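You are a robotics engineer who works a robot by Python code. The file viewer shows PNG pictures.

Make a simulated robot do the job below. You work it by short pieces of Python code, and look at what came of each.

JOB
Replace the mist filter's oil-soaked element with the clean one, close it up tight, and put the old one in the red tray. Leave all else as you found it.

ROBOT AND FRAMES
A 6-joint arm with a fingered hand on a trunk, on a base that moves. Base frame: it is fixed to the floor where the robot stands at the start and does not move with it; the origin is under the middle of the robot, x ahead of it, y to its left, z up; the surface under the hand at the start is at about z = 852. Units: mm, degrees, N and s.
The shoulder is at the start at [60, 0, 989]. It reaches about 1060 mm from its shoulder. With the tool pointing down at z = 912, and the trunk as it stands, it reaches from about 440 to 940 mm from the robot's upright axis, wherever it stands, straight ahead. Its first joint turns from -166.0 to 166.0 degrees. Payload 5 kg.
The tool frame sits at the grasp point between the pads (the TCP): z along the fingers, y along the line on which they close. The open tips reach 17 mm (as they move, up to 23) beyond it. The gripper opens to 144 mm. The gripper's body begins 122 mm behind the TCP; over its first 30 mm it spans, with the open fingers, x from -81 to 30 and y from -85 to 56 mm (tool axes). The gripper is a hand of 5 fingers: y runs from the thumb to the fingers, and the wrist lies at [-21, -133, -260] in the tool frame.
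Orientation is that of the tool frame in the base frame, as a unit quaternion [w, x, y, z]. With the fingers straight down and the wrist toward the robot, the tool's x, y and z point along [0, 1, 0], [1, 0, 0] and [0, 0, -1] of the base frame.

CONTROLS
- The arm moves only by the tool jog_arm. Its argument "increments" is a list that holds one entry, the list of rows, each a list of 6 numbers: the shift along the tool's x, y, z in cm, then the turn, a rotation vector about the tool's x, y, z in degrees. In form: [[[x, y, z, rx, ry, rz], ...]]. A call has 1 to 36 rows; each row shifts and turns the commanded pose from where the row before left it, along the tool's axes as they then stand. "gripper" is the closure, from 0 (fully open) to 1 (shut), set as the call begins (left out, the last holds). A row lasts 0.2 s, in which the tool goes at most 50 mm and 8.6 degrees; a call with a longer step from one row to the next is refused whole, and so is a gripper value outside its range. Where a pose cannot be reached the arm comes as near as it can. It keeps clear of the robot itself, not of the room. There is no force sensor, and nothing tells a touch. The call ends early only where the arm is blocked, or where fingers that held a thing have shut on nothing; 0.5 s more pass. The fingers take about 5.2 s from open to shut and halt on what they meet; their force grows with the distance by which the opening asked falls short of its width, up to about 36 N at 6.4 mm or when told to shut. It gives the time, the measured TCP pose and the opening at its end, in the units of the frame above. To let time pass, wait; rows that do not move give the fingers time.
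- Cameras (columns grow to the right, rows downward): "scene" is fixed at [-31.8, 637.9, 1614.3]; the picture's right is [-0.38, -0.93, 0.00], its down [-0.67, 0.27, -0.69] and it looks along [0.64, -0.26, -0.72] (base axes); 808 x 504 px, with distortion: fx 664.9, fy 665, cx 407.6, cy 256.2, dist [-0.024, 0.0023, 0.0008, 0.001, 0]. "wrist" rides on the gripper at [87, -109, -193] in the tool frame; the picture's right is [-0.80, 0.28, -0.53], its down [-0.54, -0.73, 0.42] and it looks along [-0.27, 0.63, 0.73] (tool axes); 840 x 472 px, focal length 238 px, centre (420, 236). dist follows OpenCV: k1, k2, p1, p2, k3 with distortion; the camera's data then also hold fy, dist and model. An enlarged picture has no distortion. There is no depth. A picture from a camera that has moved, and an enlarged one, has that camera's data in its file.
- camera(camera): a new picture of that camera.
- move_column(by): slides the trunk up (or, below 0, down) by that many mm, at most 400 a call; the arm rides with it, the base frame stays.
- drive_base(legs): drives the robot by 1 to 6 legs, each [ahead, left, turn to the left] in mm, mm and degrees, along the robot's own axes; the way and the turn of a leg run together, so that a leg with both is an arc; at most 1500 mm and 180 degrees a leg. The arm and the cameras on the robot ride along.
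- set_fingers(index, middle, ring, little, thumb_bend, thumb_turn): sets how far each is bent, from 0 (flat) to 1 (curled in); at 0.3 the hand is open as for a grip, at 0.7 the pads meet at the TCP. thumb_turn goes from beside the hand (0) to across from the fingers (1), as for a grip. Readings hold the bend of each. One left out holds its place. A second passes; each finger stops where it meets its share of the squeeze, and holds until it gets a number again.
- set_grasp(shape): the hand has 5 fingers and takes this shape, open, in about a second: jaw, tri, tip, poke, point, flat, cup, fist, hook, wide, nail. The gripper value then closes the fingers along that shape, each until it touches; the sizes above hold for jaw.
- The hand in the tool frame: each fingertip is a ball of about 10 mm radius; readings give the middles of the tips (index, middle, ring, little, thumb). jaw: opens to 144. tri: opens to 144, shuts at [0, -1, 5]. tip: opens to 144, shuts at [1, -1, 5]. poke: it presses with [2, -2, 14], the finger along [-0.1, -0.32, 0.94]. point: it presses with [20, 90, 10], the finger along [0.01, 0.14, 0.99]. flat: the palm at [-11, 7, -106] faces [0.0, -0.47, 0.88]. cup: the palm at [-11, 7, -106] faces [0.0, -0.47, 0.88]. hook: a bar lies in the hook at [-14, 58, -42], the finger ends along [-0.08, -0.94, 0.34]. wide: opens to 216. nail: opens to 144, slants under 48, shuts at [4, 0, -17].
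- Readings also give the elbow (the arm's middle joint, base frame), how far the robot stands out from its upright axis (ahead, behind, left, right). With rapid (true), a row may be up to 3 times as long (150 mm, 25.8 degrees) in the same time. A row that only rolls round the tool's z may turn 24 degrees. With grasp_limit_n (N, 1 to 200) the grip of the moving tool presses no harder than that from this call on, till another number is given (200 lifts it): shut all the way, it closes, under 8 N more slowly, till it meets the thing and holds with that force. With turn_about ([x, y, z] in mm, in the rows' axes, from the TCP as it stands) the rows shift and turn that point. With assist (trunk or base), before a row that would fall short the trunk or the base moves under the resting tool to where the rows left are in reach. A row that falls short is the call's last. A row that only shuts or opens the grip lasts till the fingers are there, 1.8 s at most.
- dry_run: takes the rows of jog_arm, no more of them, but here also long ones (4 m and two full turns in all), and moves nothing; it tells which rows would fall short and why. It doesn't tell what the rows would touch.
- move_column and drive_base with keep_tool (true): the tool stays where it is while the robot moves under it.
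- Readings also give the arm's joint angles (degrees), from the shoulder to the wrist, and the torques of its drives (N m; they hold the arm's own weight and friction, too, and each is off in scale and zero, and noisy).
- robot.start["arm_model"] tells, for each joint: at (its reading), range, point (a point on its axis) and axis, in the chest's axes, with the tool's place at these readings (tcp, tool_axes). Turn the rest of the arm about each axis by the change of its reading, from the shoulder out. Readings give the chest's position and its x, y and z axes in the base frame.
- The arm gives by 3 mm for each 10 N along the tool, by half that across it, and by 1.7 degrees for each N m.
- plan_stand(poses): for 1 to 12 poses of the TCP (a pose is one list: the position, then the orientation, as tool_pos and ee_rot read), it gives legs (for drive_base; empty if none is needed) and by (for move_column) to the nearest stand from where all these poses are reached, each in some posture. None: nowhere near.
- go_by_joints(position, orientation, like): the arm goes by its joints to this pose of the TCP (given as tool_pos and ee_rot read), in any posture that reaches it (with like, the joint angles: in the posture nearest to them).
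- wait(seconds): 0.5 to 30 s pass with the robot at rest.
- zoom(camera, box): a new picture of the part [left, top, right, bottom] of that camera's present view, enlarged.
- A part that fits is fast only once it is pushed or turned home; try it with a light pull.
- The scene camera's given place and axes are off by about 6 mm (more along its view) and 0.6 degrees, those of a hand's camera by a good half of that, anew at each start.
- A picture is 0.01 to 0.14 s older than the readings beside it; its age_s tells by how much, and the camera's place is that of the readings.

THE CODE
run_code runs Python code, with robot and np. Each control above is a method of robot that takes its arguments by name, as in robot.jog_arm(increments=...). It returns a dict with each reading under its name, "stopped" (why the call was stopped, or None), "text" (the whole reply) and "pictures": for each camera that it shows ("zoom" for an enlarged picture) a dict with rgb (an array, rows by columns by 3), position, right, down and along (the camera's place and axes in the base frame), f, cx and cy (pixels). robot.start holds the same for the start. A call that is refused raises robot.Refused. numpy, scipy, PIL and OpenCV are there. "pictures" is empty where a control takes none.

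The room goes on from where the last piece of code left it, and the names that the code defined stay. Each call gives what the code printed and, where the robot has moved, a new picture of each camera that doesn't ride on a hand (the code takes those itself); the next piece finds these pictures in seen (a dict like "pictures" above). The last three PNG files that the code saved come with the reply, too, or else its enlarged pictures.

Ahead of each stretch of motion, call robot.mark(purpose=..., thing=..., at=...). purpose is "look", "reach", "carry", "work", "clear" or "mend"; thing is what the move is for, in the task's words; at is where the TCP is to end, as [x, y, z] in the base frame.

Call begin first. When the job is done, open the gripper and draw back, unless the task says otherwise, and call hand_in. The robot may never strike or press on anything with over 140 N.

Request:
begin()

```text
The code runs in /workdir/runs/start0.
time: 0.0
tool_pos: [523.7, 123.3, 1092.0]
ee_rot: [0.0, 0.707, 0.707, 0.0]
grip_width: 143.6
shape: jaw
bend: [0.3, 0.3, 0.3, 0.3, 0.3, 0.97]
fingertips: [[8.6, 81.0, 4.4], [-15.4, 82.4, 6.0], [-39.6, 82.1, 0.1], [-61.0, 80.1, -25.9], [0.1, -83.5, 3.5]]
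joint angles: [-17.1, -17.0, 0.0, 110.4, -29.2, 60.3, 5.8]
joint torques: [0.5, -12.85, -2.05, -17.23, -0.78, -1.98, -0.19]
elbow: [-4.0, -21.9, 1338.0]
trunk travel left (down, up): [-398.0, 192.0]
robot x, y, heading: [0.2, -1.8, 0.1]
stands out: [632.0, 319.0, 319.0, 319.0]
chest position: [0.4, 0.0, 987.5]
chest axes: [[1.0, 0.0, -0.0004], [0.0, 1.0, -0.0006], [0.0004, 0.0006, 1.0]]
at 0 s; pictures: scene
```

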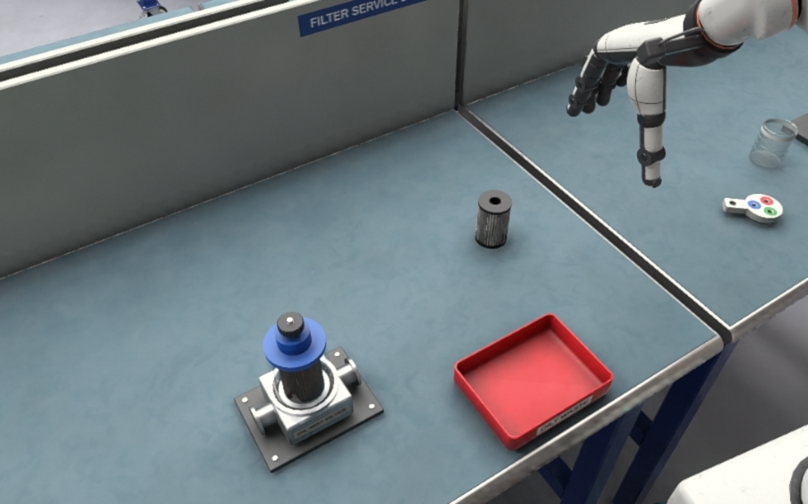

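```python
from PIL import Image
import json
print({k:v for k,v in robot.start.items() if k not in('pictures','text')})
def save(p,name):
    Image.fromarray(np.asarray(p['rgb']).astype(np.uint8)).save(name)
z1=robot.zoom(camera='scene',box=[220,295,400,480])['pictures']['zoom']
z2=robot.zoom(camera='scene',box=[440,170,560,270])['pictures']['zoom']
w=robot.camera(camera='wrist')['pictures']['wrist']
save(z1,'a.png');save(z2,'b.png');save(w,'c.png')
for p in (z1,z2,w): print({k:(v if k!='rgb' else v.shape) for k,v in p.items()})
```

```text
{'stopped': None, 'time': 0.0, 'tool_pos': [523.7, 123.3, 1092.0], 'ee_rot': [0.0, 0.707, 0.707, 0.0], 'grip_width': 143.6, 'shape': 'jaw', 'bend': [0.3, 0.3, 0.3, 0.3, 0.3, 0.97], 'fingertips': [[8.6, 81.0, 4.4], [-15.4, 82.4, 6.0], [-39.6, 82.1, 0.1], [-61.0, 80.1, -25.9], [0.1, -83.5, 3.5]], 'joint angles': [-17.1, -17.0, 0.0, 110.4, -29.2, 60.3, 5.8], 'joint torques': [0.5, -12.85, -2.05, -17.23, -0.78, -1.98, -0.19], 'elbow': [-4.0, -21.9, 1338.0], 'trunk travel left (down, up)': [-398.0, 192.0], 'robot x, y, heading': [0.2, -1.8, 0.1], 'stands out': [632.0, 319.0, 319.0, 319.0], 'chest position': [0.4, 0.0, 987.5], 'chest axes': [[1.0, 0.0, -0.0004], [0.0, 1.0, -0.0006], [0.0004, 0.0006, 1.0]], 'arm_model': {'at': [-17.09, -17.01, 0.0, 110.41, -29.25, 60.3, 5.8], 'range': [[-164.0, 164.0], [-84.0, 118.0], [0.0, 0.0], [2.0, 147.0], [-164.0, 164.0], [-164.0, 164.0], [-172.0, 172.0]], 'point': [[59.7, -0.5, -171.4], [59.7, -0.6, 0.3], [29.9, -9.8, 101.7], [-3.6, -20.3, 349.9], [123.9, 18.9, 381.3], [390.0, 100.8, 364.9], [432.2, 100.8, 309.0]], 'axis': [[0.0004, 0.0006, -1.0], [-0.2939, 0.9558, 0.0005], [0.0, 0.0, 0.0], [-0.2939, 0.9558, 0.0005], [0.9542, 0.2935, -0.0588], [0.2313, 0.8618, -0.4514], [0.6021, 0.0006, -0.7984]], 'slides':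 [False, False, False, False, False, False, False], 'tcp': [523.5, 122.3, 104.8], 'tool_axes': [[0.0001, 1.0, 0.0008], [1.0, -0.0001, 0.0004], [0.0004, 0.0008, -1.0]]}}
{'position': array([ -31.8,  637.9, 1614.3]), 'right': array([-0.3761, -0.9266,  0.    ]), 'down': array([-0.6688,  0.2714, -0.6921]), 'along': array([ 0.6413, -0.2603, -0.7218]), 'f': 1811.7, 'cx': 671.1, 'cy': -105.8, 'age_s': 0.037, 'rgb': (507, 808, 3)}
{'position': array([ -31.8,  637.9, 1614.3]), 'right': array([-0.3761, -0.9266,  0.    ]), 'down': array([-0.6688,  0.2714, -0.6921]), 'along': array([ 0.6413, -0.2603, -0.7218]), 'f': 3363.0, 'cx': -64.0, 'cy': 436.6, 'age_s': 0.037, 'rgb': (507, 808, 3)}
{'position': array([ 414.1,  210.4, 1285.9]), 'right': array([ 0.2841, -0.7962,  0.5343]), 'down': array([-0.7259, -0.5426, -0.4225]), 'along': array([ 0.6264, -0.2678, -0.7321]), 'f': 238.0, 'cx': 420.0, 'cy': 236.0, 'age_s': 0.025, 'rgb': (472, 840, 3)}
at 0 s; pictures: a.png, b.png, c.png
```

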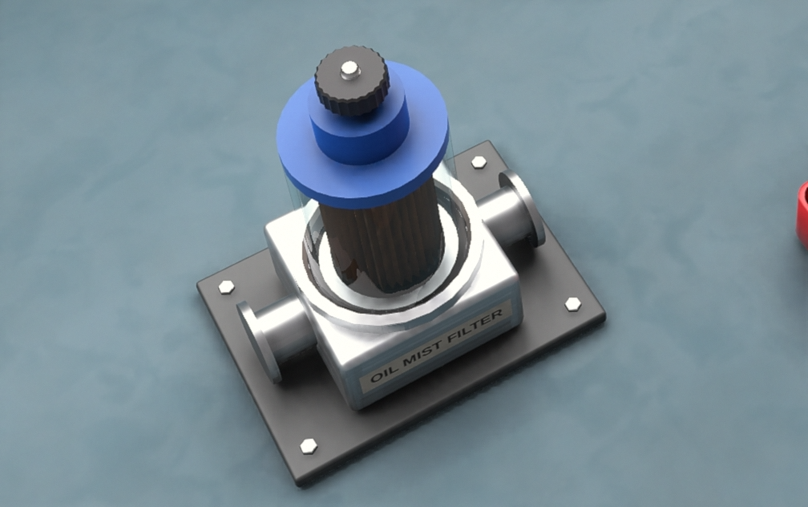

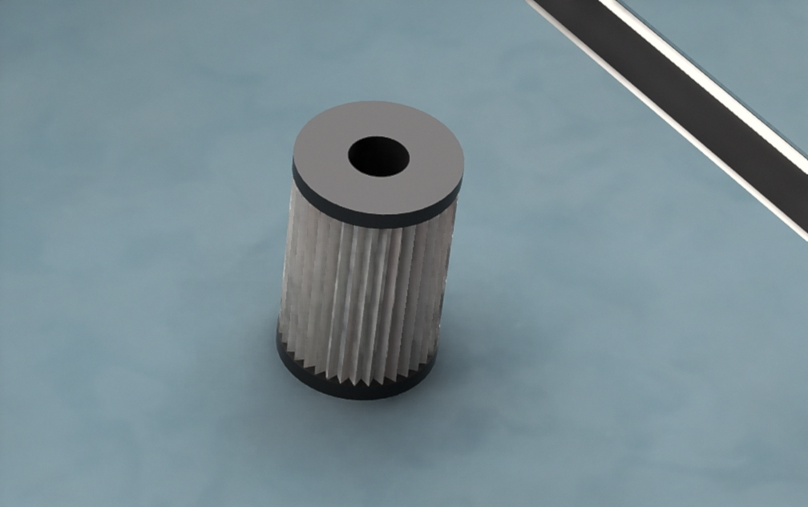

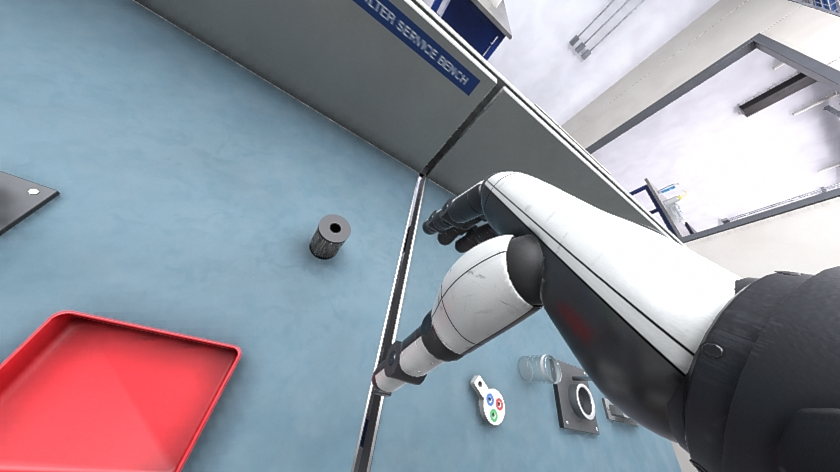

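```python
z3=robot.zoom(camera='scene',box=[230,302,364,386])['pictures']['zoom']
z4=robot.zoom(camera='scene',box=[236,355,370,439])['pictures']['zoom']
z5=robot.zoom(camera='scene',box=[430,305,640,460])['pictures']['zoom']
save(z3,'a.png');save(z4,'b.png');save(z5,'c.png')
for p in (z3,z4,z5): print({k:(v if k!='rgb' else v.shape) for k,v in p.items()})
```

```text
{'position': array([ -31.8,  637.9, 1614.3]), 'right': array([-0.3761, -0.9266,  0.    ]), 'down': array([-0.6688,  0.2714, -0.6921]), 'along': array([ 0.6413, -0.2603, -0.7218]), 'f': 3992.3, 'cx': 1069.6, 'cy': -275.0, 'age_s': 0.037, 'rgb': (507, 808, 3)}
{'position': array([ -31.8,  637.9, 1614.3]), 'right': array([-0.3761, -0.9266,  0.    ]), 'down': array([-0.6688,  0.2714, -0.6921]), 'along': array([ 0.6413, -0.2603, -0.7218]), 'f': 3984.9, 'cx': 1032.9, 'cy': -592.5, 'age_s': 0.037, 'rgb': (507, 808, 3)}
{'position': array([ -31.8,  637.9, 1614.3]), 'right': array([-0.3761, -0.9266,  0.    ]), 'down': array([-0.6688,  0.2714, -0.6921]), 'along': array([ 0.6413, -0.2603, -0.7218]), 'f': 2164.0, 'cx': -12.0, 'cy': -158.9, 'age_s': 0.037, 'rgb': (507, 808, 3)}
at 0 s; pictures: a.png, b.png, c.png
```

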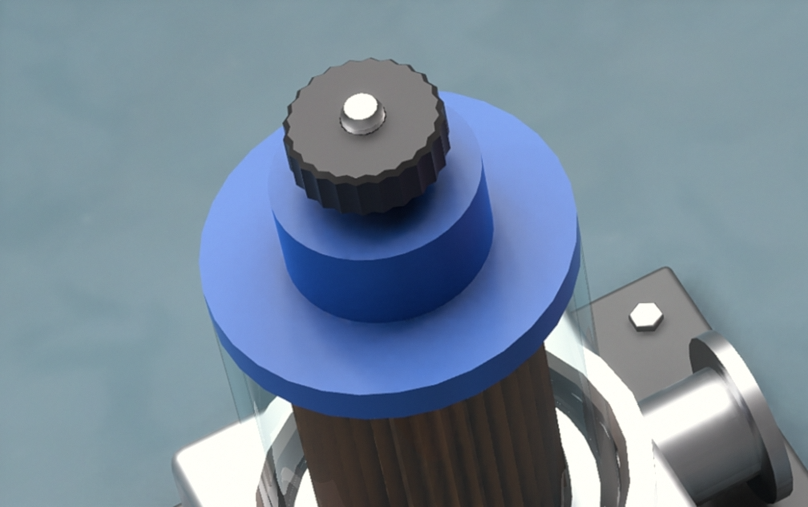

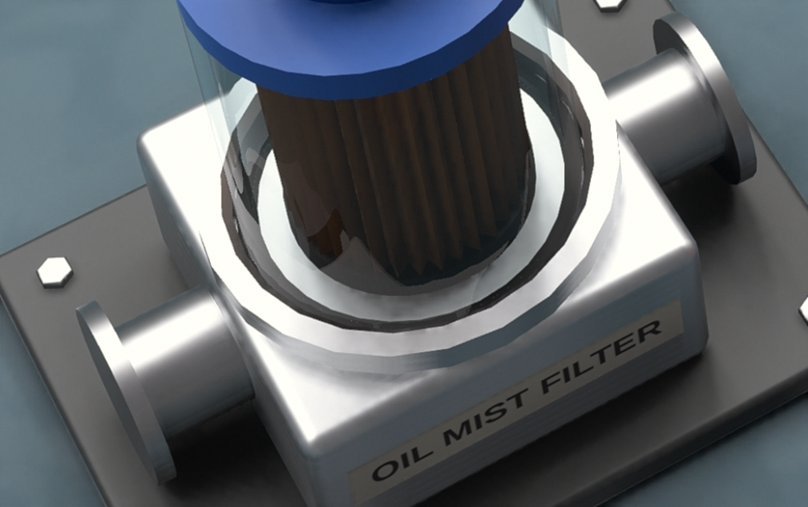

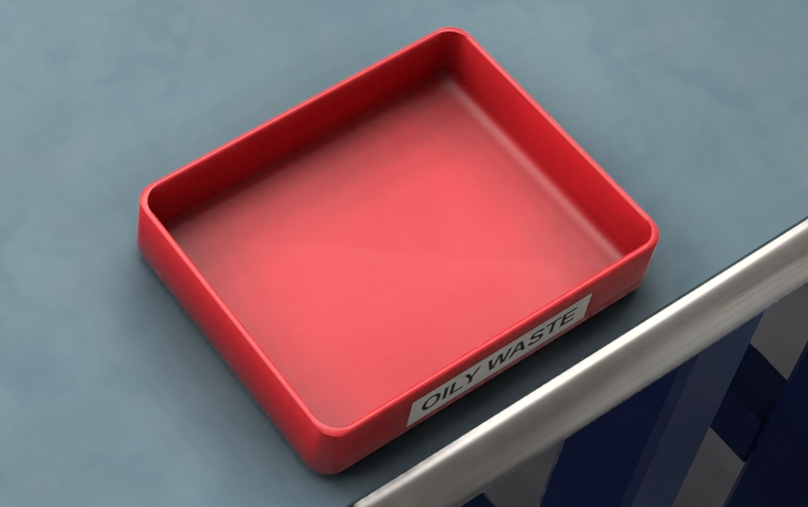

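```python
def ray(p,u,v):
    d=np.array(p['along'])+np.array(p['right'])*(u-p['cx'])/p['f']+np.array(p['down'])*(v-p['cy'])/p['f']
    return np.array(p['position'],float),d/np.linalg.norm(d)
def onz(p,u,v,z):
    o,d=ray(p,u,v); return o+d*(z-o[2])/d[2]
def proj(p,X):
    X=np.asarray(X,float)-p['position']; a=X@p['along']
    return np.stack([p['cx']+p['f']*(X@p['right'])/a,p['cy']+p['f']*(X@p['down'])/a],-1)
def tri(rs):
    A=np.zeros((3,3));b=np.zeros(3)
    for o,d in rs:
        M=np.eye(3)-np.outer(d,d);A+=M;b+=M@o
    X=np.linalg.solve(A,b); return X,[np.linalg.norm(np.cross(X-o,d)) for o,d in rs]
np.set_printoptions(precision=2,suppress=True)
wz=robot.zoom(camera='wrist',box=[260,195,400,275])['pictures']['zoom'];save(wz,'a.png')
hz=robot.zoom(camera='scene',box=[540,30,740,200])['pictures']['zoom'];save(hz,'b.png')
wz2=robot.zoom(camera='wrist',box=[0,160,140,240])['pictures']['zoom'];save(wz2,'c.png')
print('plate',[onz(z1,*q,860) for q in [(196,283),(490,141),(606,314),(299,482)]])
print('bolts',[onz(z1,*q,864) for q in [(226,287),(479,162),(573,304),(308,446)]])
print('elem',onz(z2,357,345,852))
print('tray',[onz(z5,*q,882) for q in [(138,193),(455,22),(664,234),(328,440)]])
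for z in range(960,1060,10): print(z,onz(z3,360,106,z))
for z in range(900,960,10): print(z,onz(z2,378.5,156,z))
```

```text
plate [array([485.09, 673.38, 860.  ]), array([511.49, 517.09, 860.  ]), array([395.59, 497.57, 860.  ]), array([367.97, 652.3 , 860.  ])]
bolts [array([474.82, 660.44, 864.  ]), array([498.37, 526.89, 864.  ]), array([404.18, 510.85, 864.  ]), array([380.9 , 644.39, 864.  ])]
elem [632.34 221.81 852.  ]
tray [array([412.73, 391.8 , 882.  ]), array([441.8, 226.9, 882. ]), array([315.9 , 205.43, 882.  ]), array([286.6 , 372.69, 882.  ])]
960 [503.3  580.01 960.  ]
970 [495.12 580.9  970.  ]
980 [486.95 581.78 980.  ]
990 [478.77 582.67 990.  ]
1000 [ 470.59  583.55 1000.  ]
1010 [ 462.41  584.44 1010.  ]
1020 [ 454.23  585.32 1020.  ]
1030 [ 446.05  586.21 1030.  ]
1040 [ 437.88  587.09 1040.  ]
1050 [ 429.7   587.97 1050.  ]
900 [664.82 202.4  900.  ]
910 [655.07 208.5  910.  ]
920 [645.31 214.59 920.  ]
930 [635.56 220.69 930.  ]
940 [625.81 226.79 940.  ]
950 [616.06 232.88 950.  ]
at 0 s; pictures: a.png, b.png, c.png
```

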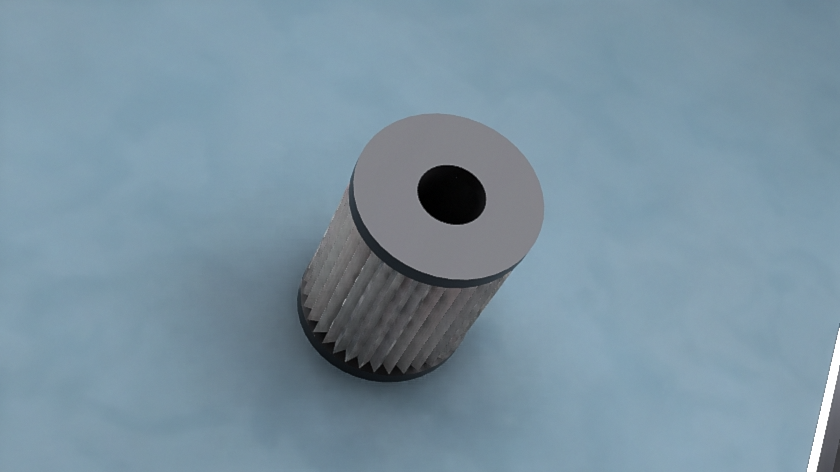

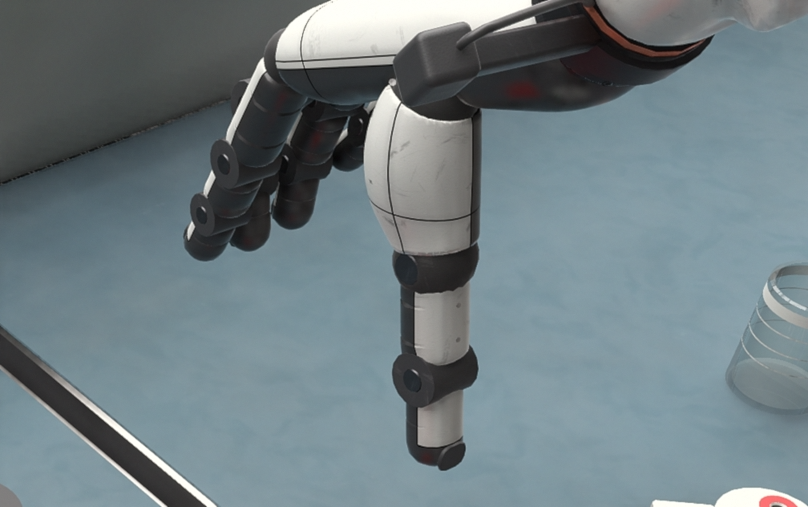

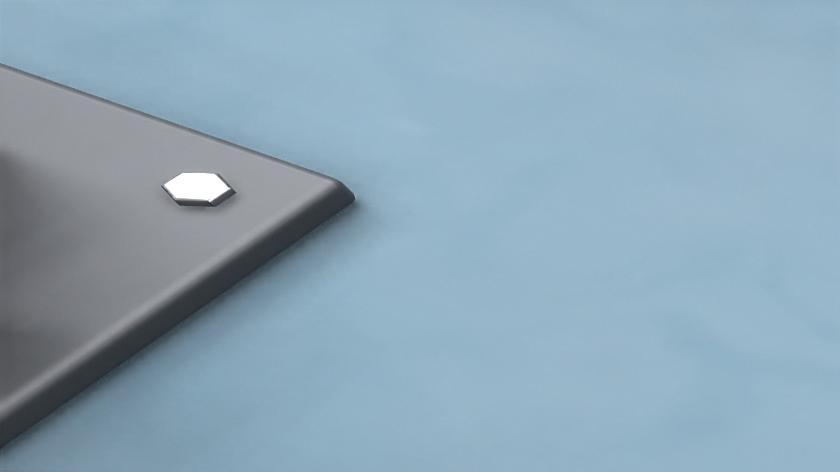

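```python
print('elem top',tri([ray(z2,378.5,156),ray(wz,451.5,194.5)]))
print('bolt',tri([ray(z1,479,162),ray(wz2,197,187)]))
print(onz(wz2,197,187,864), onz(wz,451.5,194.5,932))
print('tray corner',tri([ray(z5,145,193),ray(w,62,312)]),tri([ray(z5,453,29),ray(w,241,348)]))
from scipy.spatial.transform import Rotation as Rot
def q2R(q): return Rot.from_quat([q[1],q[2],q[3],q[0]]).as_matrix()
def R2q(R):
    q=Rot.from_matrix(R).as_quat(); return [q[3],q[0],q[1],q[2]]
S=robot.start
def tips(S): return np.array(S['tool_pos'])+np.array(S['fingertips'])@q2R(S['ee_rot']).T
print(tips(S)); print(proj(hz,tips(S))); print(proj(w,tips(S)))
from scipy.optimize import least_squares
def fitc(p,pts,z):
    P=np.array([onz(p,u,v,z)[:2] for u,v in pts])
    r=least_squares(lambda x:np.linalg.norm(P-x[:2],axis=1)-x[2],[*P.mean(0),20]);return r.x,np.abs(r.fun).max()
def fitz(p,pts,cx):
    r=least_squares(lambda z:fitc(p,pts,z[0])[0][0]-cx,[980.]);return r.x[0],fitc(p,pts,r.x[0])
cx=439.6
print('nut top',fitz(z3,[(283,125),(366,58),(446,115),(363,182),(304,164),(425,160),(304,82),(424,75)],cx))
print('boss top',fitz(z3,[(268,180),(484,170),(370,260),(300,240),(450,232),(460,118)],cx))
print('flange top',fitz(z3,[(200,255),(578,225),(380,394),(260,357),(520,340),(500,108),(240,163)],cx))
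print('boss bottom',fitz(z3,[(287,272),(330,311),(380,322),(440,308),(480,270),(493,230)],cx))
print('flange bottom',fitz(z3,[(220,338),(290,398),(380,418),(470,401),(545,340),(578,275)],cx))
print('nut bottom',fitz(z3,[(293,180),(325,207),(370,214),(410,201),(436,180),(450,150)],cx))
print('ring top',fitz(z4,[(200,215),(235,297),(320,347),(410,355),(520,320),(600,240),(618,150),(590,70)],cx))
print('elem bottom',fitz(z4,[(290,232),(330,275),(400,295),(470,280),(520,235),(537,170)],cx))
print('new top',fitc(z2,[(292,160),(464,160),(378,100),(378,214),(318,198),(440,196)],932))
print('new hole',fitc(z2,[(348,156),(409,156),(379,136),(379,177)],932))
print('new bottom',fitc(z2,[(277,345),(300,381),(360,400),(415,385),(437,350)],852))
```

```text
elem top (array([627.68, 224.14, 936.05]), [np.float64(1.6180733196728145), np.float64(1.618073319672933)])
bolt (array([498.97, 525.98, 861.12]), [np.float64(1.298052873100486), np.float64(1.2980528731006757)])
[497.29 522.83 864.  ] [628.42 223.56 932.  ]
tray corner (array([406.94, 390.95, 888.52]), [np.float64(0.8397419454185251), np.float64(0.8397419454184365)]) (array([435.25, 232.92, 887.6 ]), [np.float64(0.1423909192595479), np.float64(0.1423909192595599)])
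[[ 604.7  131.9 1087.6]
 [ 606.1  107.9 1086. ]
 [ 605.8   83.7 1091.9]
 [ 603.8   62.3 1117.9]
 [ 440.2  123.4 1088.5]]
[[203.96 249.6 ]
 [245.41 239.99]
 [291.81 218.85]
 [344.95 163.62]
 [433.58 452.82]]
[[428.92 226.02]
 [443.76 236.57]
 [461.55 245.29]
 [489.37 247.53]
 [382.8  380.3 ]]
nut top (np.float64(1033.7625422358758), (array([439.6 , 586.52,  14.73]), np.float64(0.5888286537817873)))
boss top (np.float64(1017.0911889609353), (array([439.6 , 586.44,  19.83]), np.float64(0.3674099784183902)))
flange top (np.float64(997.8200317009694), (array([439.6 , 586.07,  35.69]), np.float64(0.802017905661792)))
boss bottom (np.float64(997.8887250297252), (array([439.6 , 586.52,  19.86]), np.float64(0.3707350433598542)))
flange bottom (np.float64(989.0564579768276), (array([439.6 , 586.26,  35.38]), np.float64(0.6656267325866096)))
nut bottom (np.float64(1025.0755701626385), (array([439.6, 586.8,  15. ]), np.float64(0.11229716887436147)))
ring top (np.float64(909.8385348867272), (array([439.6 , 585.63,  43.3 ]), np.float64(0.3877774723597085)))
elem bottom (np.float64(904.5352485850739), (array([439.6 , 585.74,  26.08]), np.float64(0.3899784569970244)))
new top (array([634.03, 222.68,  26.31]), np.float64(0.814636020890994))
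new hole (array([633.46, 221.97,   9.39]), np.float64(0.07597609846204989))
new bottom (array([633.27, 221.62,  25.79]), np.float64(0.2100725653864579))
at 0 s; pictures: none, as the robot has not moved
```

```python
sc=robot.start['pictures']['scene']
print({k:(v if k!='rgb' else v.shape) for k,v in sc.items()})
print('edge',[onz(sc,*q,852) for q in [(460,502),(722,342),(806,285)]])
print('back',[onz(sc,*q,852) for q in [(0,278),(455,109)]])
AM=robot.start['arm_model']
JP=np.array(AM['point']);JA=np.array(AM['axis']);J0=np.array(AM['at']);JR=np.array(AM['range'])
act=[0,1,3,4,5,6]
def fk(q):
    R=np.eye(3);t=np.zeros(3);pts=[]
    for i in act:
        Ri=Rot.from_rotvec(JA[i]/np.linalg.norm(JA[i])*np.radians(q[i]-J0[i])).as_matrix()
        pts.append(R@JP[i]+t)
        t=R@(JP[i]-Ri@JP[i])+t;R=R@Ri
    return R@np.array(AM['tcp'])+t,R@np.array(AM['tool_axes']).T,pts
def ik(p,R,q0,chest):
    def f(x):
        q=np.zeros(7);q[act]=x;pp,RR,_=fk(q)
        return np.r_[pp+chest-p,200*Rot.from_matrix(RR@R.T).as_rotvec()]
    r=least_squares(f,np.clip(np.array(q0)[act],JR[act,0]+.01,JR[act,1]-.01),bounds=(JR[act,0],JR[act,1]))
    q=np.zeros(7);q[act]=r.x;return q,np.linalg.norm(r.fun)
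R0=np.array([[0,1,0],[1,0,0],[0,0,-1.]]).T
def Ry(yaw): return Rot.from_euler('z',yaw,degrees=True).as_matrix()@R0
for ch in ([0,0,987.5],[0,0,1170],[-30,250,1170]):
    print(ch)
    for sg in (1,-1):
        q=J0.copy();q[0]=-55
        for k in range(0,10):
            yaw=55+sg*20*k
            q,e=ik(np.array([440,586,1034.]),Ry(yaw),q,np.array(ch))
            print(yaw,q.round(0),round(e,1))
            if e>1:break
```

```text
{'position': array([ -31.8,  637.9, 1614.3]), 'right': array([-0.38, -0.93,  0.  ]), 'down': array([-0.67,  0.27, -0.69]), 'along': array([ 0.64, -0.26, -0.72]), 'f': 664.9, 'cx': 407.6, 'cy': 256.2, 'fy': 665.0, 'dist': array([-0.02,  0.  ,  0.  ,  0.  ,  0.  ]), 'model': 'radial', 'age_s': 0.037, 'rgb': (504, 808, 3)}
edge [array([252.35, 456.23, 852.  ]), array([322.66,  14.4 , 852.  ]), array([ 360.59, -177.1 ,  852.  ])]
back [array([838.46, 962.1 , 852.  ]), array([990.56, 119.79, 852.  ])]
[0, 0, 987.5]
55 [-55.  19.   0.  78. -14.  53. -14.] 0.0
75 [-51.  22.   0.  74.   3.  59. -47.] 0.0
95 [-48.  29.   0.  65.   9.  74. -76.] 0.0
115 [ -46.   38.    0.   50.    6.   95. -100.] 0.0
135 [ -46.   60.    0.   12.   -9.  130. -125.] 0.6
155 [ -47.   61.    0.   12.  -16.  141. -149.] 26.0
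55 [-55.  19.   0.  78. -14.  53. -14.] 0.0
35 [-60.  20.   0.  78. -35.  58.  18.] 0.0
15 [-64.  24.   0.  72. -51.  73.  38.] 0.0
-5 [-67.  31.   0.  61. -63.  93.  49.] 0.0
-25 [-68.  42.   0.  44. -76. 117.  51.] 0.0
-45 [ -68.   60.    0.   12. -107.  157.   30.] 8.1
[0, 0, 1170]
55 [-55.  26.   0.  94.  -7.  26.  -6.] 0.0
75 [-51.  29.   0.  90.  21.  34. -55.] 0.0
95 [-48.  34.   0.  82.  26.  51. -85.] 0.0
115 [ -46.   41.    0.   70.   21.   71. -107.] 0.0
135 [ -46.   51.    0.   54.   11.   92. -126.] 0.0
155 [ -47.   66.    0.   28.   -6.  121. -148.] 0.0
175 [ -49.   72.    0.   15.  -21.  139. -172.] 18.4
55 [-55.  26.   0.  94.  -7.  26.  -6.] 0.0
35 [-60.  27.   0.  94. -40.  34.  40.] 0.0
15 [-64.  30.   0.  88. -55.  50.  62.] 0.0
-5 [-67.  36.   0.  79. -61.  70.  73.] 0.0
-25 [-68.  44.   0.  66. -65.  91.  78.] 0.0
-45 [-68.  54.   0.  48. -71. 114.  78.] 0.0
-65 [-66.  74.   0.  12. -99. 158.  55.] 2.4
[-30, 250, 1170]
55 [-31.   5.   0. 124.  34.  25. -64.] 0.0
75 [-27.   9.   0. 118.  38.  42. -95.] 0.0
95 [ -25.   16.    0.  110.   31.   59. -115.] 0.0
115 [ -25.   22.    0.  101.   20.   76. -133.] 0.0
135 [ -26.   29.    0.   91.    8.   92. -149.] 0.0
155 [ -29.   34.    0.   82.   -5.  107. -167.] 0.0
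175 [ -35.   35.    0.   80.  -15.  108. -172.] 34.8
55 [-31.   5.   0. 124.  34.  25. -64.] 0.0
35 [-38.   2.   0. 127. -11.  16.   5.] 0.0
15 [-44.   3.   0. 126. -53.  28.  60.] 0.0
-5 [-50.   7.   0. 121. -62.  47.  79.] 0.0
-25 [-53.  12.   0. 114. -64.  64.  89.] 0.0
-45 [-54.  19.   0. 105. -63.  81.  95.] 0.0
-65 [-53.  26.   0.  96. -62.  96. 101.] 0.0
-85 [-51.  32.   0.  86. -60. 110. 106.] 0.0
-105 [-48.  37.   0.  77. -59. 123. 113.] 0.0
-125 [-44.  41.   0.  71. -55. 132. 122.] 0.0
at 0 s; pictures: none, as the robot has not moved
```

```python
LOG=[]
def show(r,keys=('time','tool_pos','grip_width','fingertips','bend','joint angles','joint torques','chest position','stopped')):
    global S
    S=r;LOG.append(r)
    R=q2R(r['ee_rot']); e=Rot.from_matrix(R@R0.T).as_euler('ZYX',degrees=True)
    print('ypr',e.round(2),*[f"{k}={r.get(k)}" for k in keys],sep=' | ')
robot.mark(purpose='reach',thing='knurled nut of the mist filter',at=[440,586,1040])
show(robot.set_grasp(shape='tri'))
show(robot.move_column(by=170,keep_tool=True))
CP=np.array(S['tool_pos']);CR=q2R(S['ee_rot'])
def rows_from(poses,p=None,R=None):
    p=CP if p is None else p;R=CR if R is None else R;rows=[]
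    for pp,RR in poses:
        rows.append([*(R.T@(np.array(pp)-p)/10),*np.degrees(Rot.from_matrix(R.T@RR).as_rotvec())]);p=np.array(pp,float);R=RR
    return [[float(x) for x in r] for r in rows]
N=np.array([440,586,1040.])
d=robot.dry_run(increments=[rows_from([(N+[0,0,60],Ry(-35)),(N,Ry(-40)),(N,Ry(50)),(N,Ry(145)),(N+[0,0,40],Ry(145)),(N+[0,0,130],Ry(100))])])
print(d['text'])
```

```text
ypr | [ 0.   -0.08 -0.08] | time=0.9 | tool_pos=[523.6, 123.0, 1092.0] | grip_width=142.2 | fingertips=[[11.0, 80.0, 5.9], [-12.2, 81.7, 6.3], [-36.9, -10.8, -75.7], [-51.9, -13.0, -79.4], [0.1, -83.5, 3.5]] | bend=[0.31, 0.3, 0.94, 0.92, 0.31, 0.97] | joint angles=[-17.1, -17.0, 0.0, 110.4, -29.4, 60.4, 5.9] | joint torques=[0.31, -12.8, -1.71, -16.88, -0.84, -1.91, -0.24] | chest position=[0.4, 0.0, 987.5] | stopped=None
ypr | [ 0.   -0.08 -0.08] | time=4.0 | tool_pos=[524.2, 123.6, 1091.9] | grip_width=142.2 | fingertips=[[13.0, 81.5, 4.0], [-12.2, 81.7, 6.3], [-34.4, -10.3, -79.3], [-50.6, -12.0, -88.5], [0.1, -83.5, 3.5]] | bend=[0.31, 0.3, 0.95, 0.96, 0.3, 0.97] | joint angles=[-17.1, -11.8, 0.0, 130.1, -30.6, 32.2, 25.6] | joint torques=[0.22, -14.38, -2.1, -16.3, -0.84, -1.57, -0.29] | chest position=[1.0, 1.5, 1157.7] | stopped=None
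every row is in reach
fingertips at the last pose, as now bent (base frame): [[413.0, 663.0, 1167.0], [438.0, 668.0, 1166.0], [476.0, 581.0, 1251.0], [492.0, 582.0, 1260.0], [454.0, 504.0, 1169.0]]
at 4 s; pictures: scene
```

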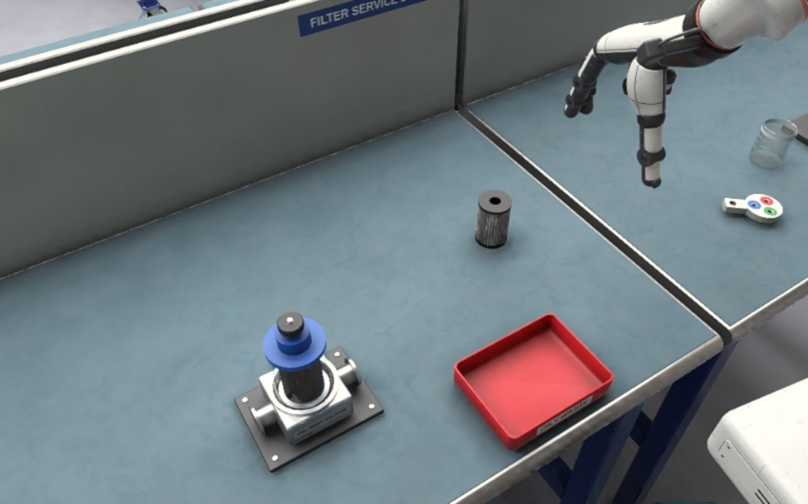

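```python
from scipy.interpolate import PchipInterpolator
CY=0.0
def path(wps,step=35.,astep=7.5,blend=25.,minrows=2):
    """wps: list of (pos,yaw) from the commanded pose; rounded corners, eased ends"""
    P=np.array([[*CP,CY]]+[[*p,y] for p,y in wps],float)
    W=np.array([1,1,1,step/astep]);pts=[P[0]]
    for i in range(1,len(P)-1):
        a,b,c=P[i-1],P[i],P[i+1]
        la,lc=np.linalg.norm((b-a)*W),np.linalg.norm((c-b)*W)
        A=b+(a-b)*min(blend/la,.5);C=b+(c-b)*min(blend/lc,.5)
        for t in np.linspace(0,1,12): pts.append((1-t)**2*A+2*t*(1-t)*b+t*t*C)
    pts.append(P[-1]);pts=np.array(pts)
    dd=np.diff(pts,axis=0)
    s=np.r_[0,np.cumsum(np.maximum(np.linalg.norm(dd[:,:3],axis=1),np.abs(dd[:,3])*step/astep)+1e-9)]
    n=minrows
    while True:
        v=np.array([min(1,(k+.6)/2.2,(n-k-.4)/2.2) for k in range(n)])
        if s[-1]*v.max()/v.sum()<=step*v.max():break
        n+=1
    u=np.cumsum(v)/v.sum()*s[-1]
    return np.stack([np.interp(u,s,pts[:,j]) for j in range(4)],1)
TILT=np.eye(3)
def go(wps,step=35.,astep=7.5,blend=25.,minrows=2,quiet=False,**kw):
    global CP,CR,CY
    Q=path(wps,step,astep,blend,minrows)
    for k in range(0,len(Q),36):
        q=Q[k:k+36]
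        r=robot.jog_arm(increments=[rows_from([(x[:3],Ry(x[3])@TILT) for x in q])],**kw)
        CP=q[-1,:3].copy();CY=q[-1,3];CR=Ry(CY)@TILT
        if r['stopped']:
            print(r['text']);resync(r);break
    show(r,('time','tool_pos','grip_width','joint torques','stopped')) if quiet else show(r)
    return r
def resync(r):
    global CP,CR,CY
    CP=np.array(r['tool_pos']);CR=q2R(r['ee_rot']);CY=Rot.from_matrix(CR@R0.T).as_euler('ZYX',degrees=True)[0]
def wz_at(X,half=45,cam='wrist'):
    p=robot.camera(camera=cam)['pictures'][cam]
    u,v=proj(p,X);H,Wd=p['rgb'].shape[:2];hw=half*Wd/H
    u=np.clip(u,hw,Wd-hw);v=np.clip(v,half,H-half)
    z=robot.zoom(camera=cam,box=[float(u-hw),float(v-half),float(u+hw),float(v+half)])['pictures']['zoom']
    z['S']=S;p['S']=S
    return z,p
robot.mark(purpose='reach',thing='knurled nut of the mist filter',at=[440,586,1040])
r=go([((468,430,1098),-25)],step=45,gripper=0.5)
print(r['pictures'].keys())
m1,m1f=wz_at([440,586,980],60);save(m1,'a.png');save(m1f,'b.png')
```

```text
ypr | [-24.91   0.03  -0.25] | time=7.0 | tool_pos=[467.2, 430.5, 1099.7] | grip_width=71.4 | fingertips=[[12.3, 45.2, 6.1], [-13.5, 46.2, 5.5], [-35.6, -10.4, -77.6], [-51.9, -11.9, -87.5], [-0.1, -47.3, 4.2]] | bend=[0.5, 0.5, 0.95, 0.96, 0.5, 1.0] | joint angles=[-59.2, 18.1, 0.0, 94.3, -63.2, 81.5, 76.1] | joint torques=[0.74, -25.59, -1.82, -14.73, -2.39, -0.19, -0.27] | chest position=[0.8, 2.7, 1157.8] | stopped=None
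dict_keys([])
at 7 s; pictures: scene, a.png, b.png
```

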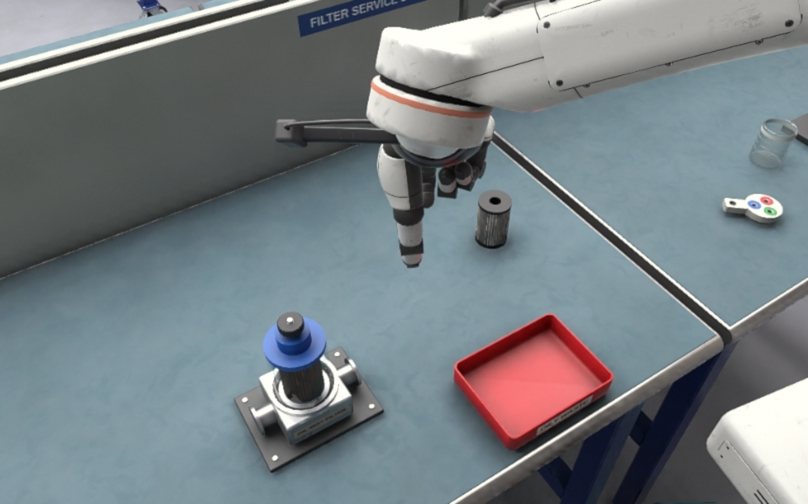

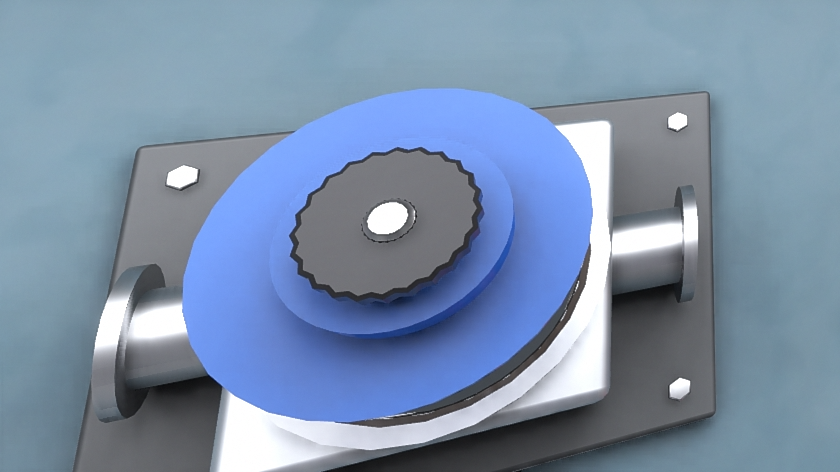

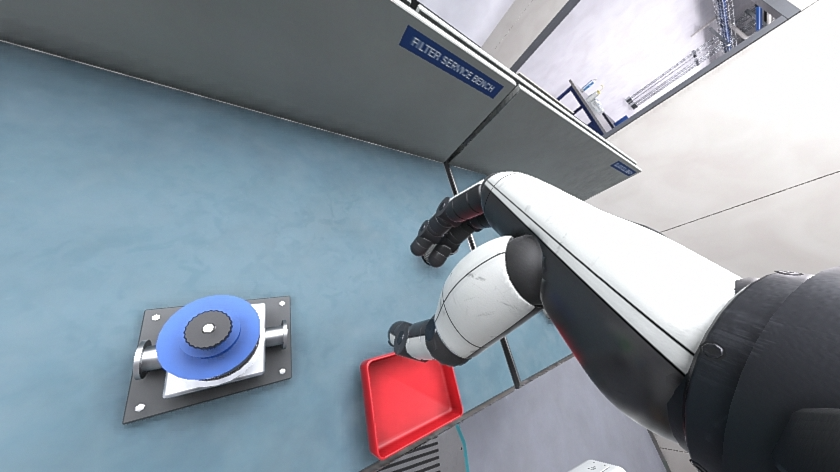

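```python
print('rod',tri([ray(z3,360,106),ray(m1,387.5,217)]))
m1b,_=wz_at([438,595,900],72);save(m1b,'a.png')
m1t,_=wz_at(tips(S)[[0,4]].mean(0),70);save(m1t,'b.png');print(proj(m1t,tips(S)))
s1t,_=wz_at(tips(S)[4],42,'scene');save(s1t,'c.png');print(proj(s1t,tips(S)))
print({k:(v) for k,v in m1.items() if k not in('rgb','S')},S['ee_rot'])
```

```text
rod (array([ 436.74,  586.56, 1041.05]), [np.float64(0.6731071602111961), np.float64(0.6731071602109574)])
[[447.83 107.03]
 [510.97 144.86]
 [741.7  261.83]
 [829.33 292.3 ]
 [384.67 399.67]]
[[ 362.96  -83.62]
 [ 494.77  -85.44]
 [ 620.78 -226.57]
 [ 719.66 -263.74]
 [ 404.    253.24]]
{'position': array([ 403.9,  555.3, 1292.7]), 'right': array([-0.08, -0.84,  0.54]), 'down': array([-0.89, -0.19, -0.42]), 'along': array([ 0.45, -0.51, -0.73]), 'f': 935.9, 'cx': 1219.9, 'cy': -143.9, 'age_s': 0.034} [0.001, 0.843, 0.538, -0.002]
at 7 s; pictures: a.png, b.png, c.png
```

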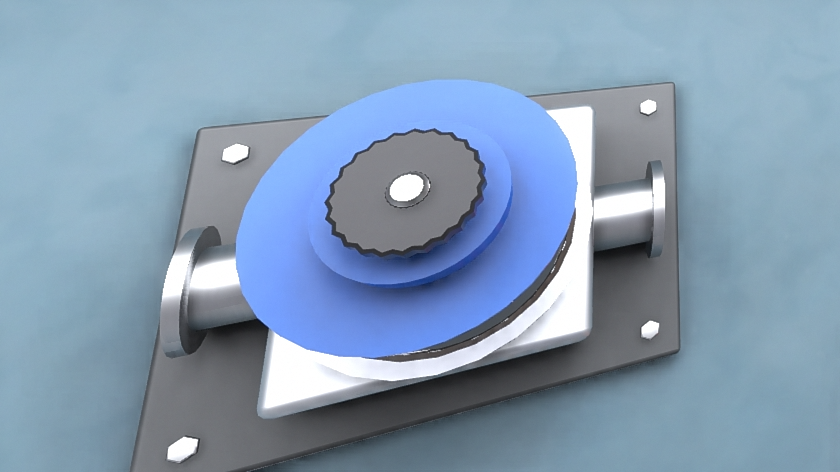

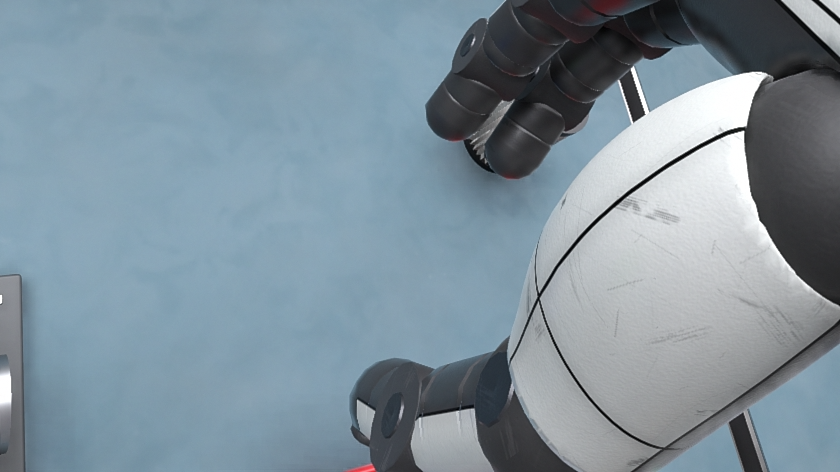

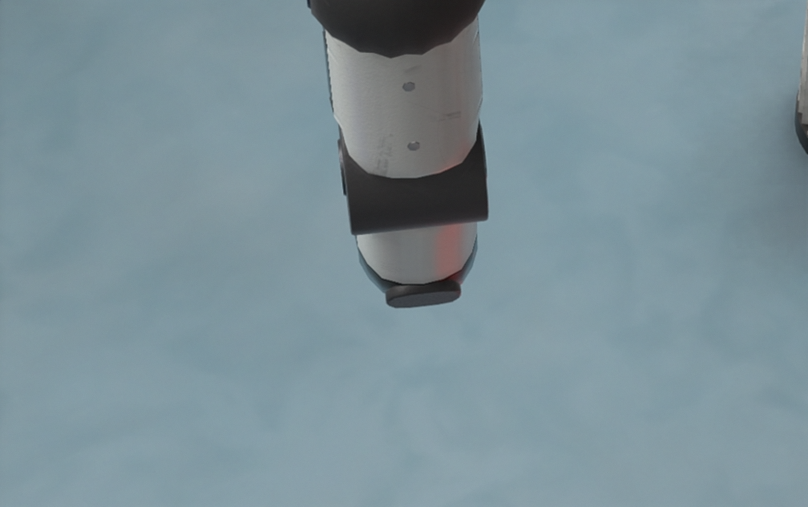

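```python
r=go([((437.5,586,1072),-38)],step=35,gripper=0.6)
m2,m2f=wz_at([438,586,1025],42);save(m2,'a.png');print(proj(m2,tips(S)),proj(m2,[436.7,586.5,1041]))
m2b,_=wz_at([438,586,900],72);save(m2b,'b.png')
s2,_=wz_at([438,586,1040],50,'scene');save(s2,'c.png');print(proj(s2,tips(S)))
```

```text
ypr | [-37.79   0.1    0.05] | time=8.9 | tool_pos=[437.5, 585.9, 1073.5] | grip_width=57.3 | fingertips=[[11.5, 39.1, 5.5], [-12.8, 38.3, 5.6], [-36.3, -10.1, -79.0], [-51.7, -12.1, -87.9], [0.3, -39.7, 4.0]] | bend=[0.54, 0.54, 0.95, 0.96, 0.54, 1.0] | joint angles=[-68.2, 47.2, 0.0, 53.1, -71.4, 110.9, 73.0] | joint torques=[0.68, -35.9, -2.14, -14.31, -2.61, -0.43, -0.19] | chest position=[1.1, 2.0, 1156.5] | stopped=None
[[ 544.76  -23.89]
 [ 642.42   44.59]
 [1061.32  205.49]
 [1199.09  258.45]
 [ 460.25  394.42]] [457.59 222.95]
[[411.04  29.75]
 [512.74  54.95]
 [489.29 -34.39]
 [557.19 -43.32]
 [311.65 310.87]]
at 9 s; pictures: scene, a.png, b.png, c.png
```

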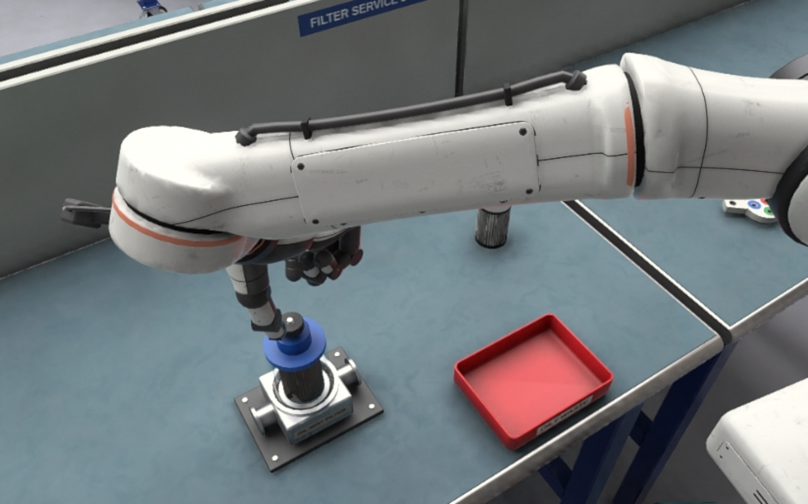

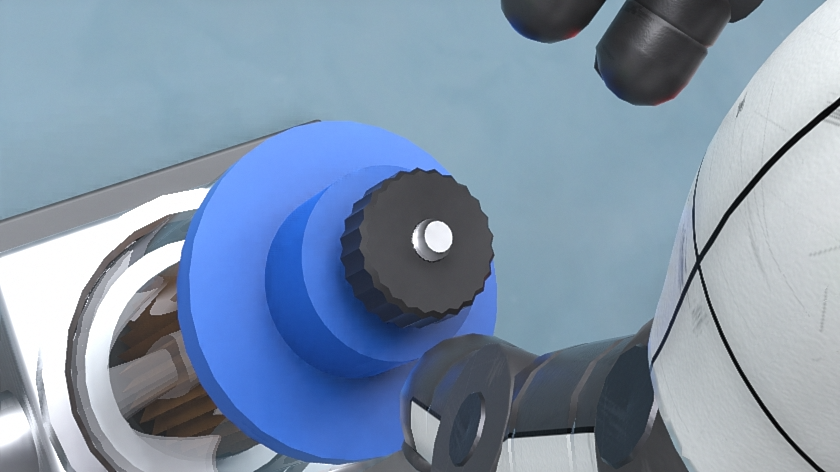

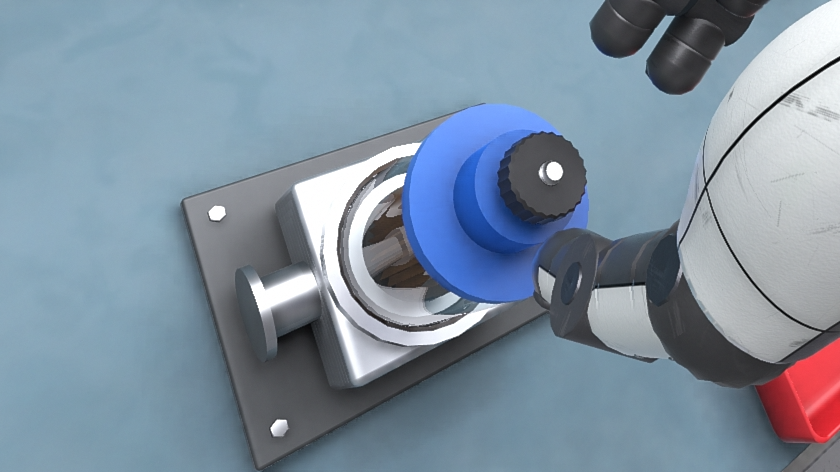

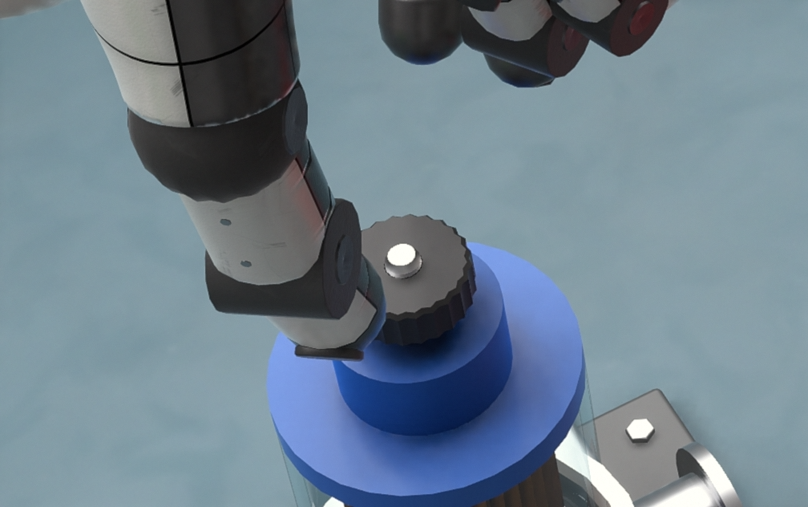

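```python
for p in (z1,z2,z3,z4,z5,hz,wz,wz2,w): p['S']=robot.start
def is_scene(p): return abs(p['position'][0]+31.8)<.2 and abs(p['position'][1]-637.9)<.2
OBS=[(z1,'A',226,287),(z1,'B',479,162),(z1,'C',573,304),(z1,'D',308,446),(z4,'A',54.5,271),(z3,'B',646,316),
 (m1b,'A',235.5,153),(m1b,'B',648,106.5),(m1b,'C',650,329),(m1b,'D',183,448.5),(wz2,'B',197,187),
 (m2b,'A',217,213),(m2b,'D',280,427.5),
 (z3,'rod',360,106),(m1,'rod',387.5,217),(m2,'rod',438.5,237),(m2b,'rod',554,171.5),(s2,'rod',401.5,255),
 (z2,'el',378.5,156),(wz,'el',451.5,194.5)]
TOBS=[(m1t,0,453,113),(m1t,1,514,150),(m2b,0,616,32),(m2b,1,673,68),(m2,1,644,58),(s2,0,419,25),(s1t,4,418,243),(s2,4,328,305),(hz,0,204,241),(hz,1,249,230)]
CAL=np.zeros(12)
def cal(p,c=None):
    c=CAL if c is None else c
    c=c[:6] if is_scene(p) else c[6:12]
    M=np.array([p['right'],p['down'],p['along']],float).T
    U,_,Vt=np.linalg.svd(M);M=U@Vt
    q=dict(p);q['position']=np.array(p['position'])+M@c[:3];M=M@Rot.from_rotvec(np.radians(c[3:])).as_matrix()
    q['right'],q['down'],q['along']=M.T;return q
PT={'A':[475,660,864],'B':[498,527,864],'C':[404,511,864],'D':[381,644,864],'rod':[438,586,1040],'el':[630,223,932]}
def bundle():
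    global CAL,PT
    names=list(PT)
    def f(x):
        P=dict(zip(names,x[12:].reshape(-1,3)));r=[]
        for p,n,u,v in OBS:
            o,d=ray(cal(p,x),u,v);r+=list(np.cross(P[n]-o,d)/(0.3 if is_scene(p) else 0.5))
        for p,i,u,v in TOBS:
            o,d=ray(cal(p,x),u,v);r+=list(np.cross(tips(p['S'])[i]-o,d)/1.2)
        m=(P['A']+P['B']+P['C']+P['D'])/4
        r+=[(P[k][2]-m[2])/.1 for k in 'ABCD']+list((m-P['rod'])[:2]/.3)
        r+=list(x[:12]/np.array([4,4,7,.5,.5,.5,2.5,2.5,3.5,.3,.3,.3]))
        return np.array(r)
    r=least_squares(f,np.r_[CAL,np.array([PT[n] for n in names],float).ravel()])
    CAL=r.x[:12];PT=dict(zip(names,r.x[12:].reshape(-1,3)))
    sd=np.sqrt(np.diag(np.linalg.inv(r.jac.T@r.jac)))
    print('CAL',CAL,'\nsd',sd[:12]);[print(n,PT[n],sd[12+3*i:15+3*i]) for i,n in enumerate(names)]
    print('res',np.linalg.norm(r.fun[:3*(len(OBS)+len(TOBS))].reshape(-1,3),axis=1))
bundle()
cx=PT['rod'][0]
print('nut top',fitz(cal(z3),[(283,125),(366,58),(446,115),(363,182),(304,164),(425,160),(304,82),(424,75)],cx))
print('nut bottom',fitz(cal(z3),[(293,180),(325,207),(370,214),(410,201),(436,180),(450,150)],cx))
print('boss top',fitz(cal(z3),[(268,180),(484,170),(370,260),(300,240),(450,232),(460,118)],cx))
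print('elem bottom',fitz(cal(z4),[(290,232),(330,275),(400,295),(470,280),(520,235),(537,170)],cx))
print('new bottom',fitz(cal(z2),[(277,345),(300,381),(360,400),(415,385),(437,350)],PT['el'][0]))
```

```text
CAL [ 1.94  0.28 -2.77 -0.16 -0.29  0.2   0.46 -2.58 -3.97  0.1  -0.26  0.01] 
sd [1.64 2.18 1.82 0.15 0.11 0.1  0.8  0.74 1.53 0.13 0.13 0.09]
A [473.25 665.04 863.68] [0.72 0.83 1.18]
B [496.42 531.38 863.66] [0.75 0.77 1.18]
C [402.12 515.15 863.67] [0.77 0.84 1.18]
D [379.03 648.75 863.68] [0.77 0.87 1.18]
rod [ 437.7   590.13 1037.91] [0.68 0.72 1.04]
el [628.94 227.61 933.23] [1.13 0.68 1.47]
res [0.19 0.32 0.17 0.5  0.52 0.5  0.62 0.77 0.25 0.57 0.71 0.24 0.79 0.4
 0.75 0.54 0.68 0.15 0.35 0.58 1.05 0.89 1.47 0.69 0.2  1.   0.77 1.01
 1.55 0.95]
nut top (np.float64(1033.9554807877776), (array([437.7 , 589.8 ,  14.75]), np.float64(0.6246053817840149)))
nut bottom (np.float64(1025.2690240500992), (array([437.7 , 590.11,  15.04]), np.float64(0.1288870623264895)))
boss top (np.float64(1017.2393259407354), (array([437.7 , 589.83,  19.85]), np.float64(0.41075154588725127)))
elem bottom (np.float64(904.428074497789), (array([437.7 , 589.85,  26.14]), np.float64(0.4133038249073806)))
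new bottom (np.float64(852.9753447131711), (array([628.94, 227.5 ,  25.71]), np.float64(0.16565791602591062)))
at 9 s; pictures: none, as the robot has not moved
```

```python
AX=np.array([437.7,590.1])
GO=np.array([-0.4,1.1,0])
def at(xy,z,yaw,off=None): return (np.array([xy[0],xy[1],z])-Ry(yaw)@(GO if off is None else np.array(off)),yaw)
robot.mark(purpose='reach',thing='knurled nut of the mist filter',at=[437.7,590.1,1034])
go([at(AX,1055,-38),at(AX,1033,-38)],step=15,blend=10,gripper=0.7)
a1,_=wz_at([*AX,1030],42);save(a1,'a.png')
def grip(g,n=1,**kw):
    r=robot.jog_arm(increments=[[[0]*6]*n],gripper=g,**kw);show(r);return r
grip(1.0,grasp_limit_n=30)
a2,_=wz_at([*AX,1030],42);save(a2,'b.png')
a3,_=wz_at([*AX,1030],42,'scene');save(a3,'c.png')
print(tips(S)-[*AX,0])
```

```text
ypr | [-37.79   0.21   0.1 ] | time=10.3 | tool_pos=[435.9, 592.7, 1034.5] | grip_width=40.2 | fingertips=[[11.5, 31.0, 5.5], [-11.3, 30.3, 5.0], [-36.3, -10.1, -79.0], [-51.8, -11.0, -88.0], [0.2, -33.6, 4.9]] | bend=[0.58, 0.58, 0.95, 0.96, 0.58, 1.0] | joint angles=[-68.5, 49.5, 0.0, 54.6, -69.2, 106.7, 77.5] | joint torques=[1.06, -36.48, -2.15, -14.83, -2.51, -0.41, -0.22] | chest position=[1.1, 2.1, 1156.4] | stopped=None
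ypr | [-37.69   0.1    0.05] | time=12.0 | tool_pos=[436.1, 592.3, 1034.6] | grip_width=18.9 | fingertips=[[13.3, 18.3, 6.0], [-13.2, 19.0, 5.3], [-35.0, -10.2, -85.9], [-51.2, -10.9, -95.1], [0.3, -21.6, 3.6]] | bend=[0.65, 0.65, 0.99, 1.0, 0.64, 1.0] | joint angles=[-68.4, 49.4, 0.0, 54.8, -69.2, 106.5, 77.7] | joint torques=[0.97, -36.28, -1.74, -14.49, -2.46, -0.05, -0.21] | chest position=[1.2, 2.3, 1156.4] | stopped=None
[[  21.01    1.55 1028.58]
 [   5.36  -19.85 1029.25]
 [ -30.99  -19.41 1120.49]
 [ -41.44  -31.82 1129.67]
 [ -18.51   15.65 1031.04]]
at 12 s; pictures: scene, a.png, b.png, c.png
```

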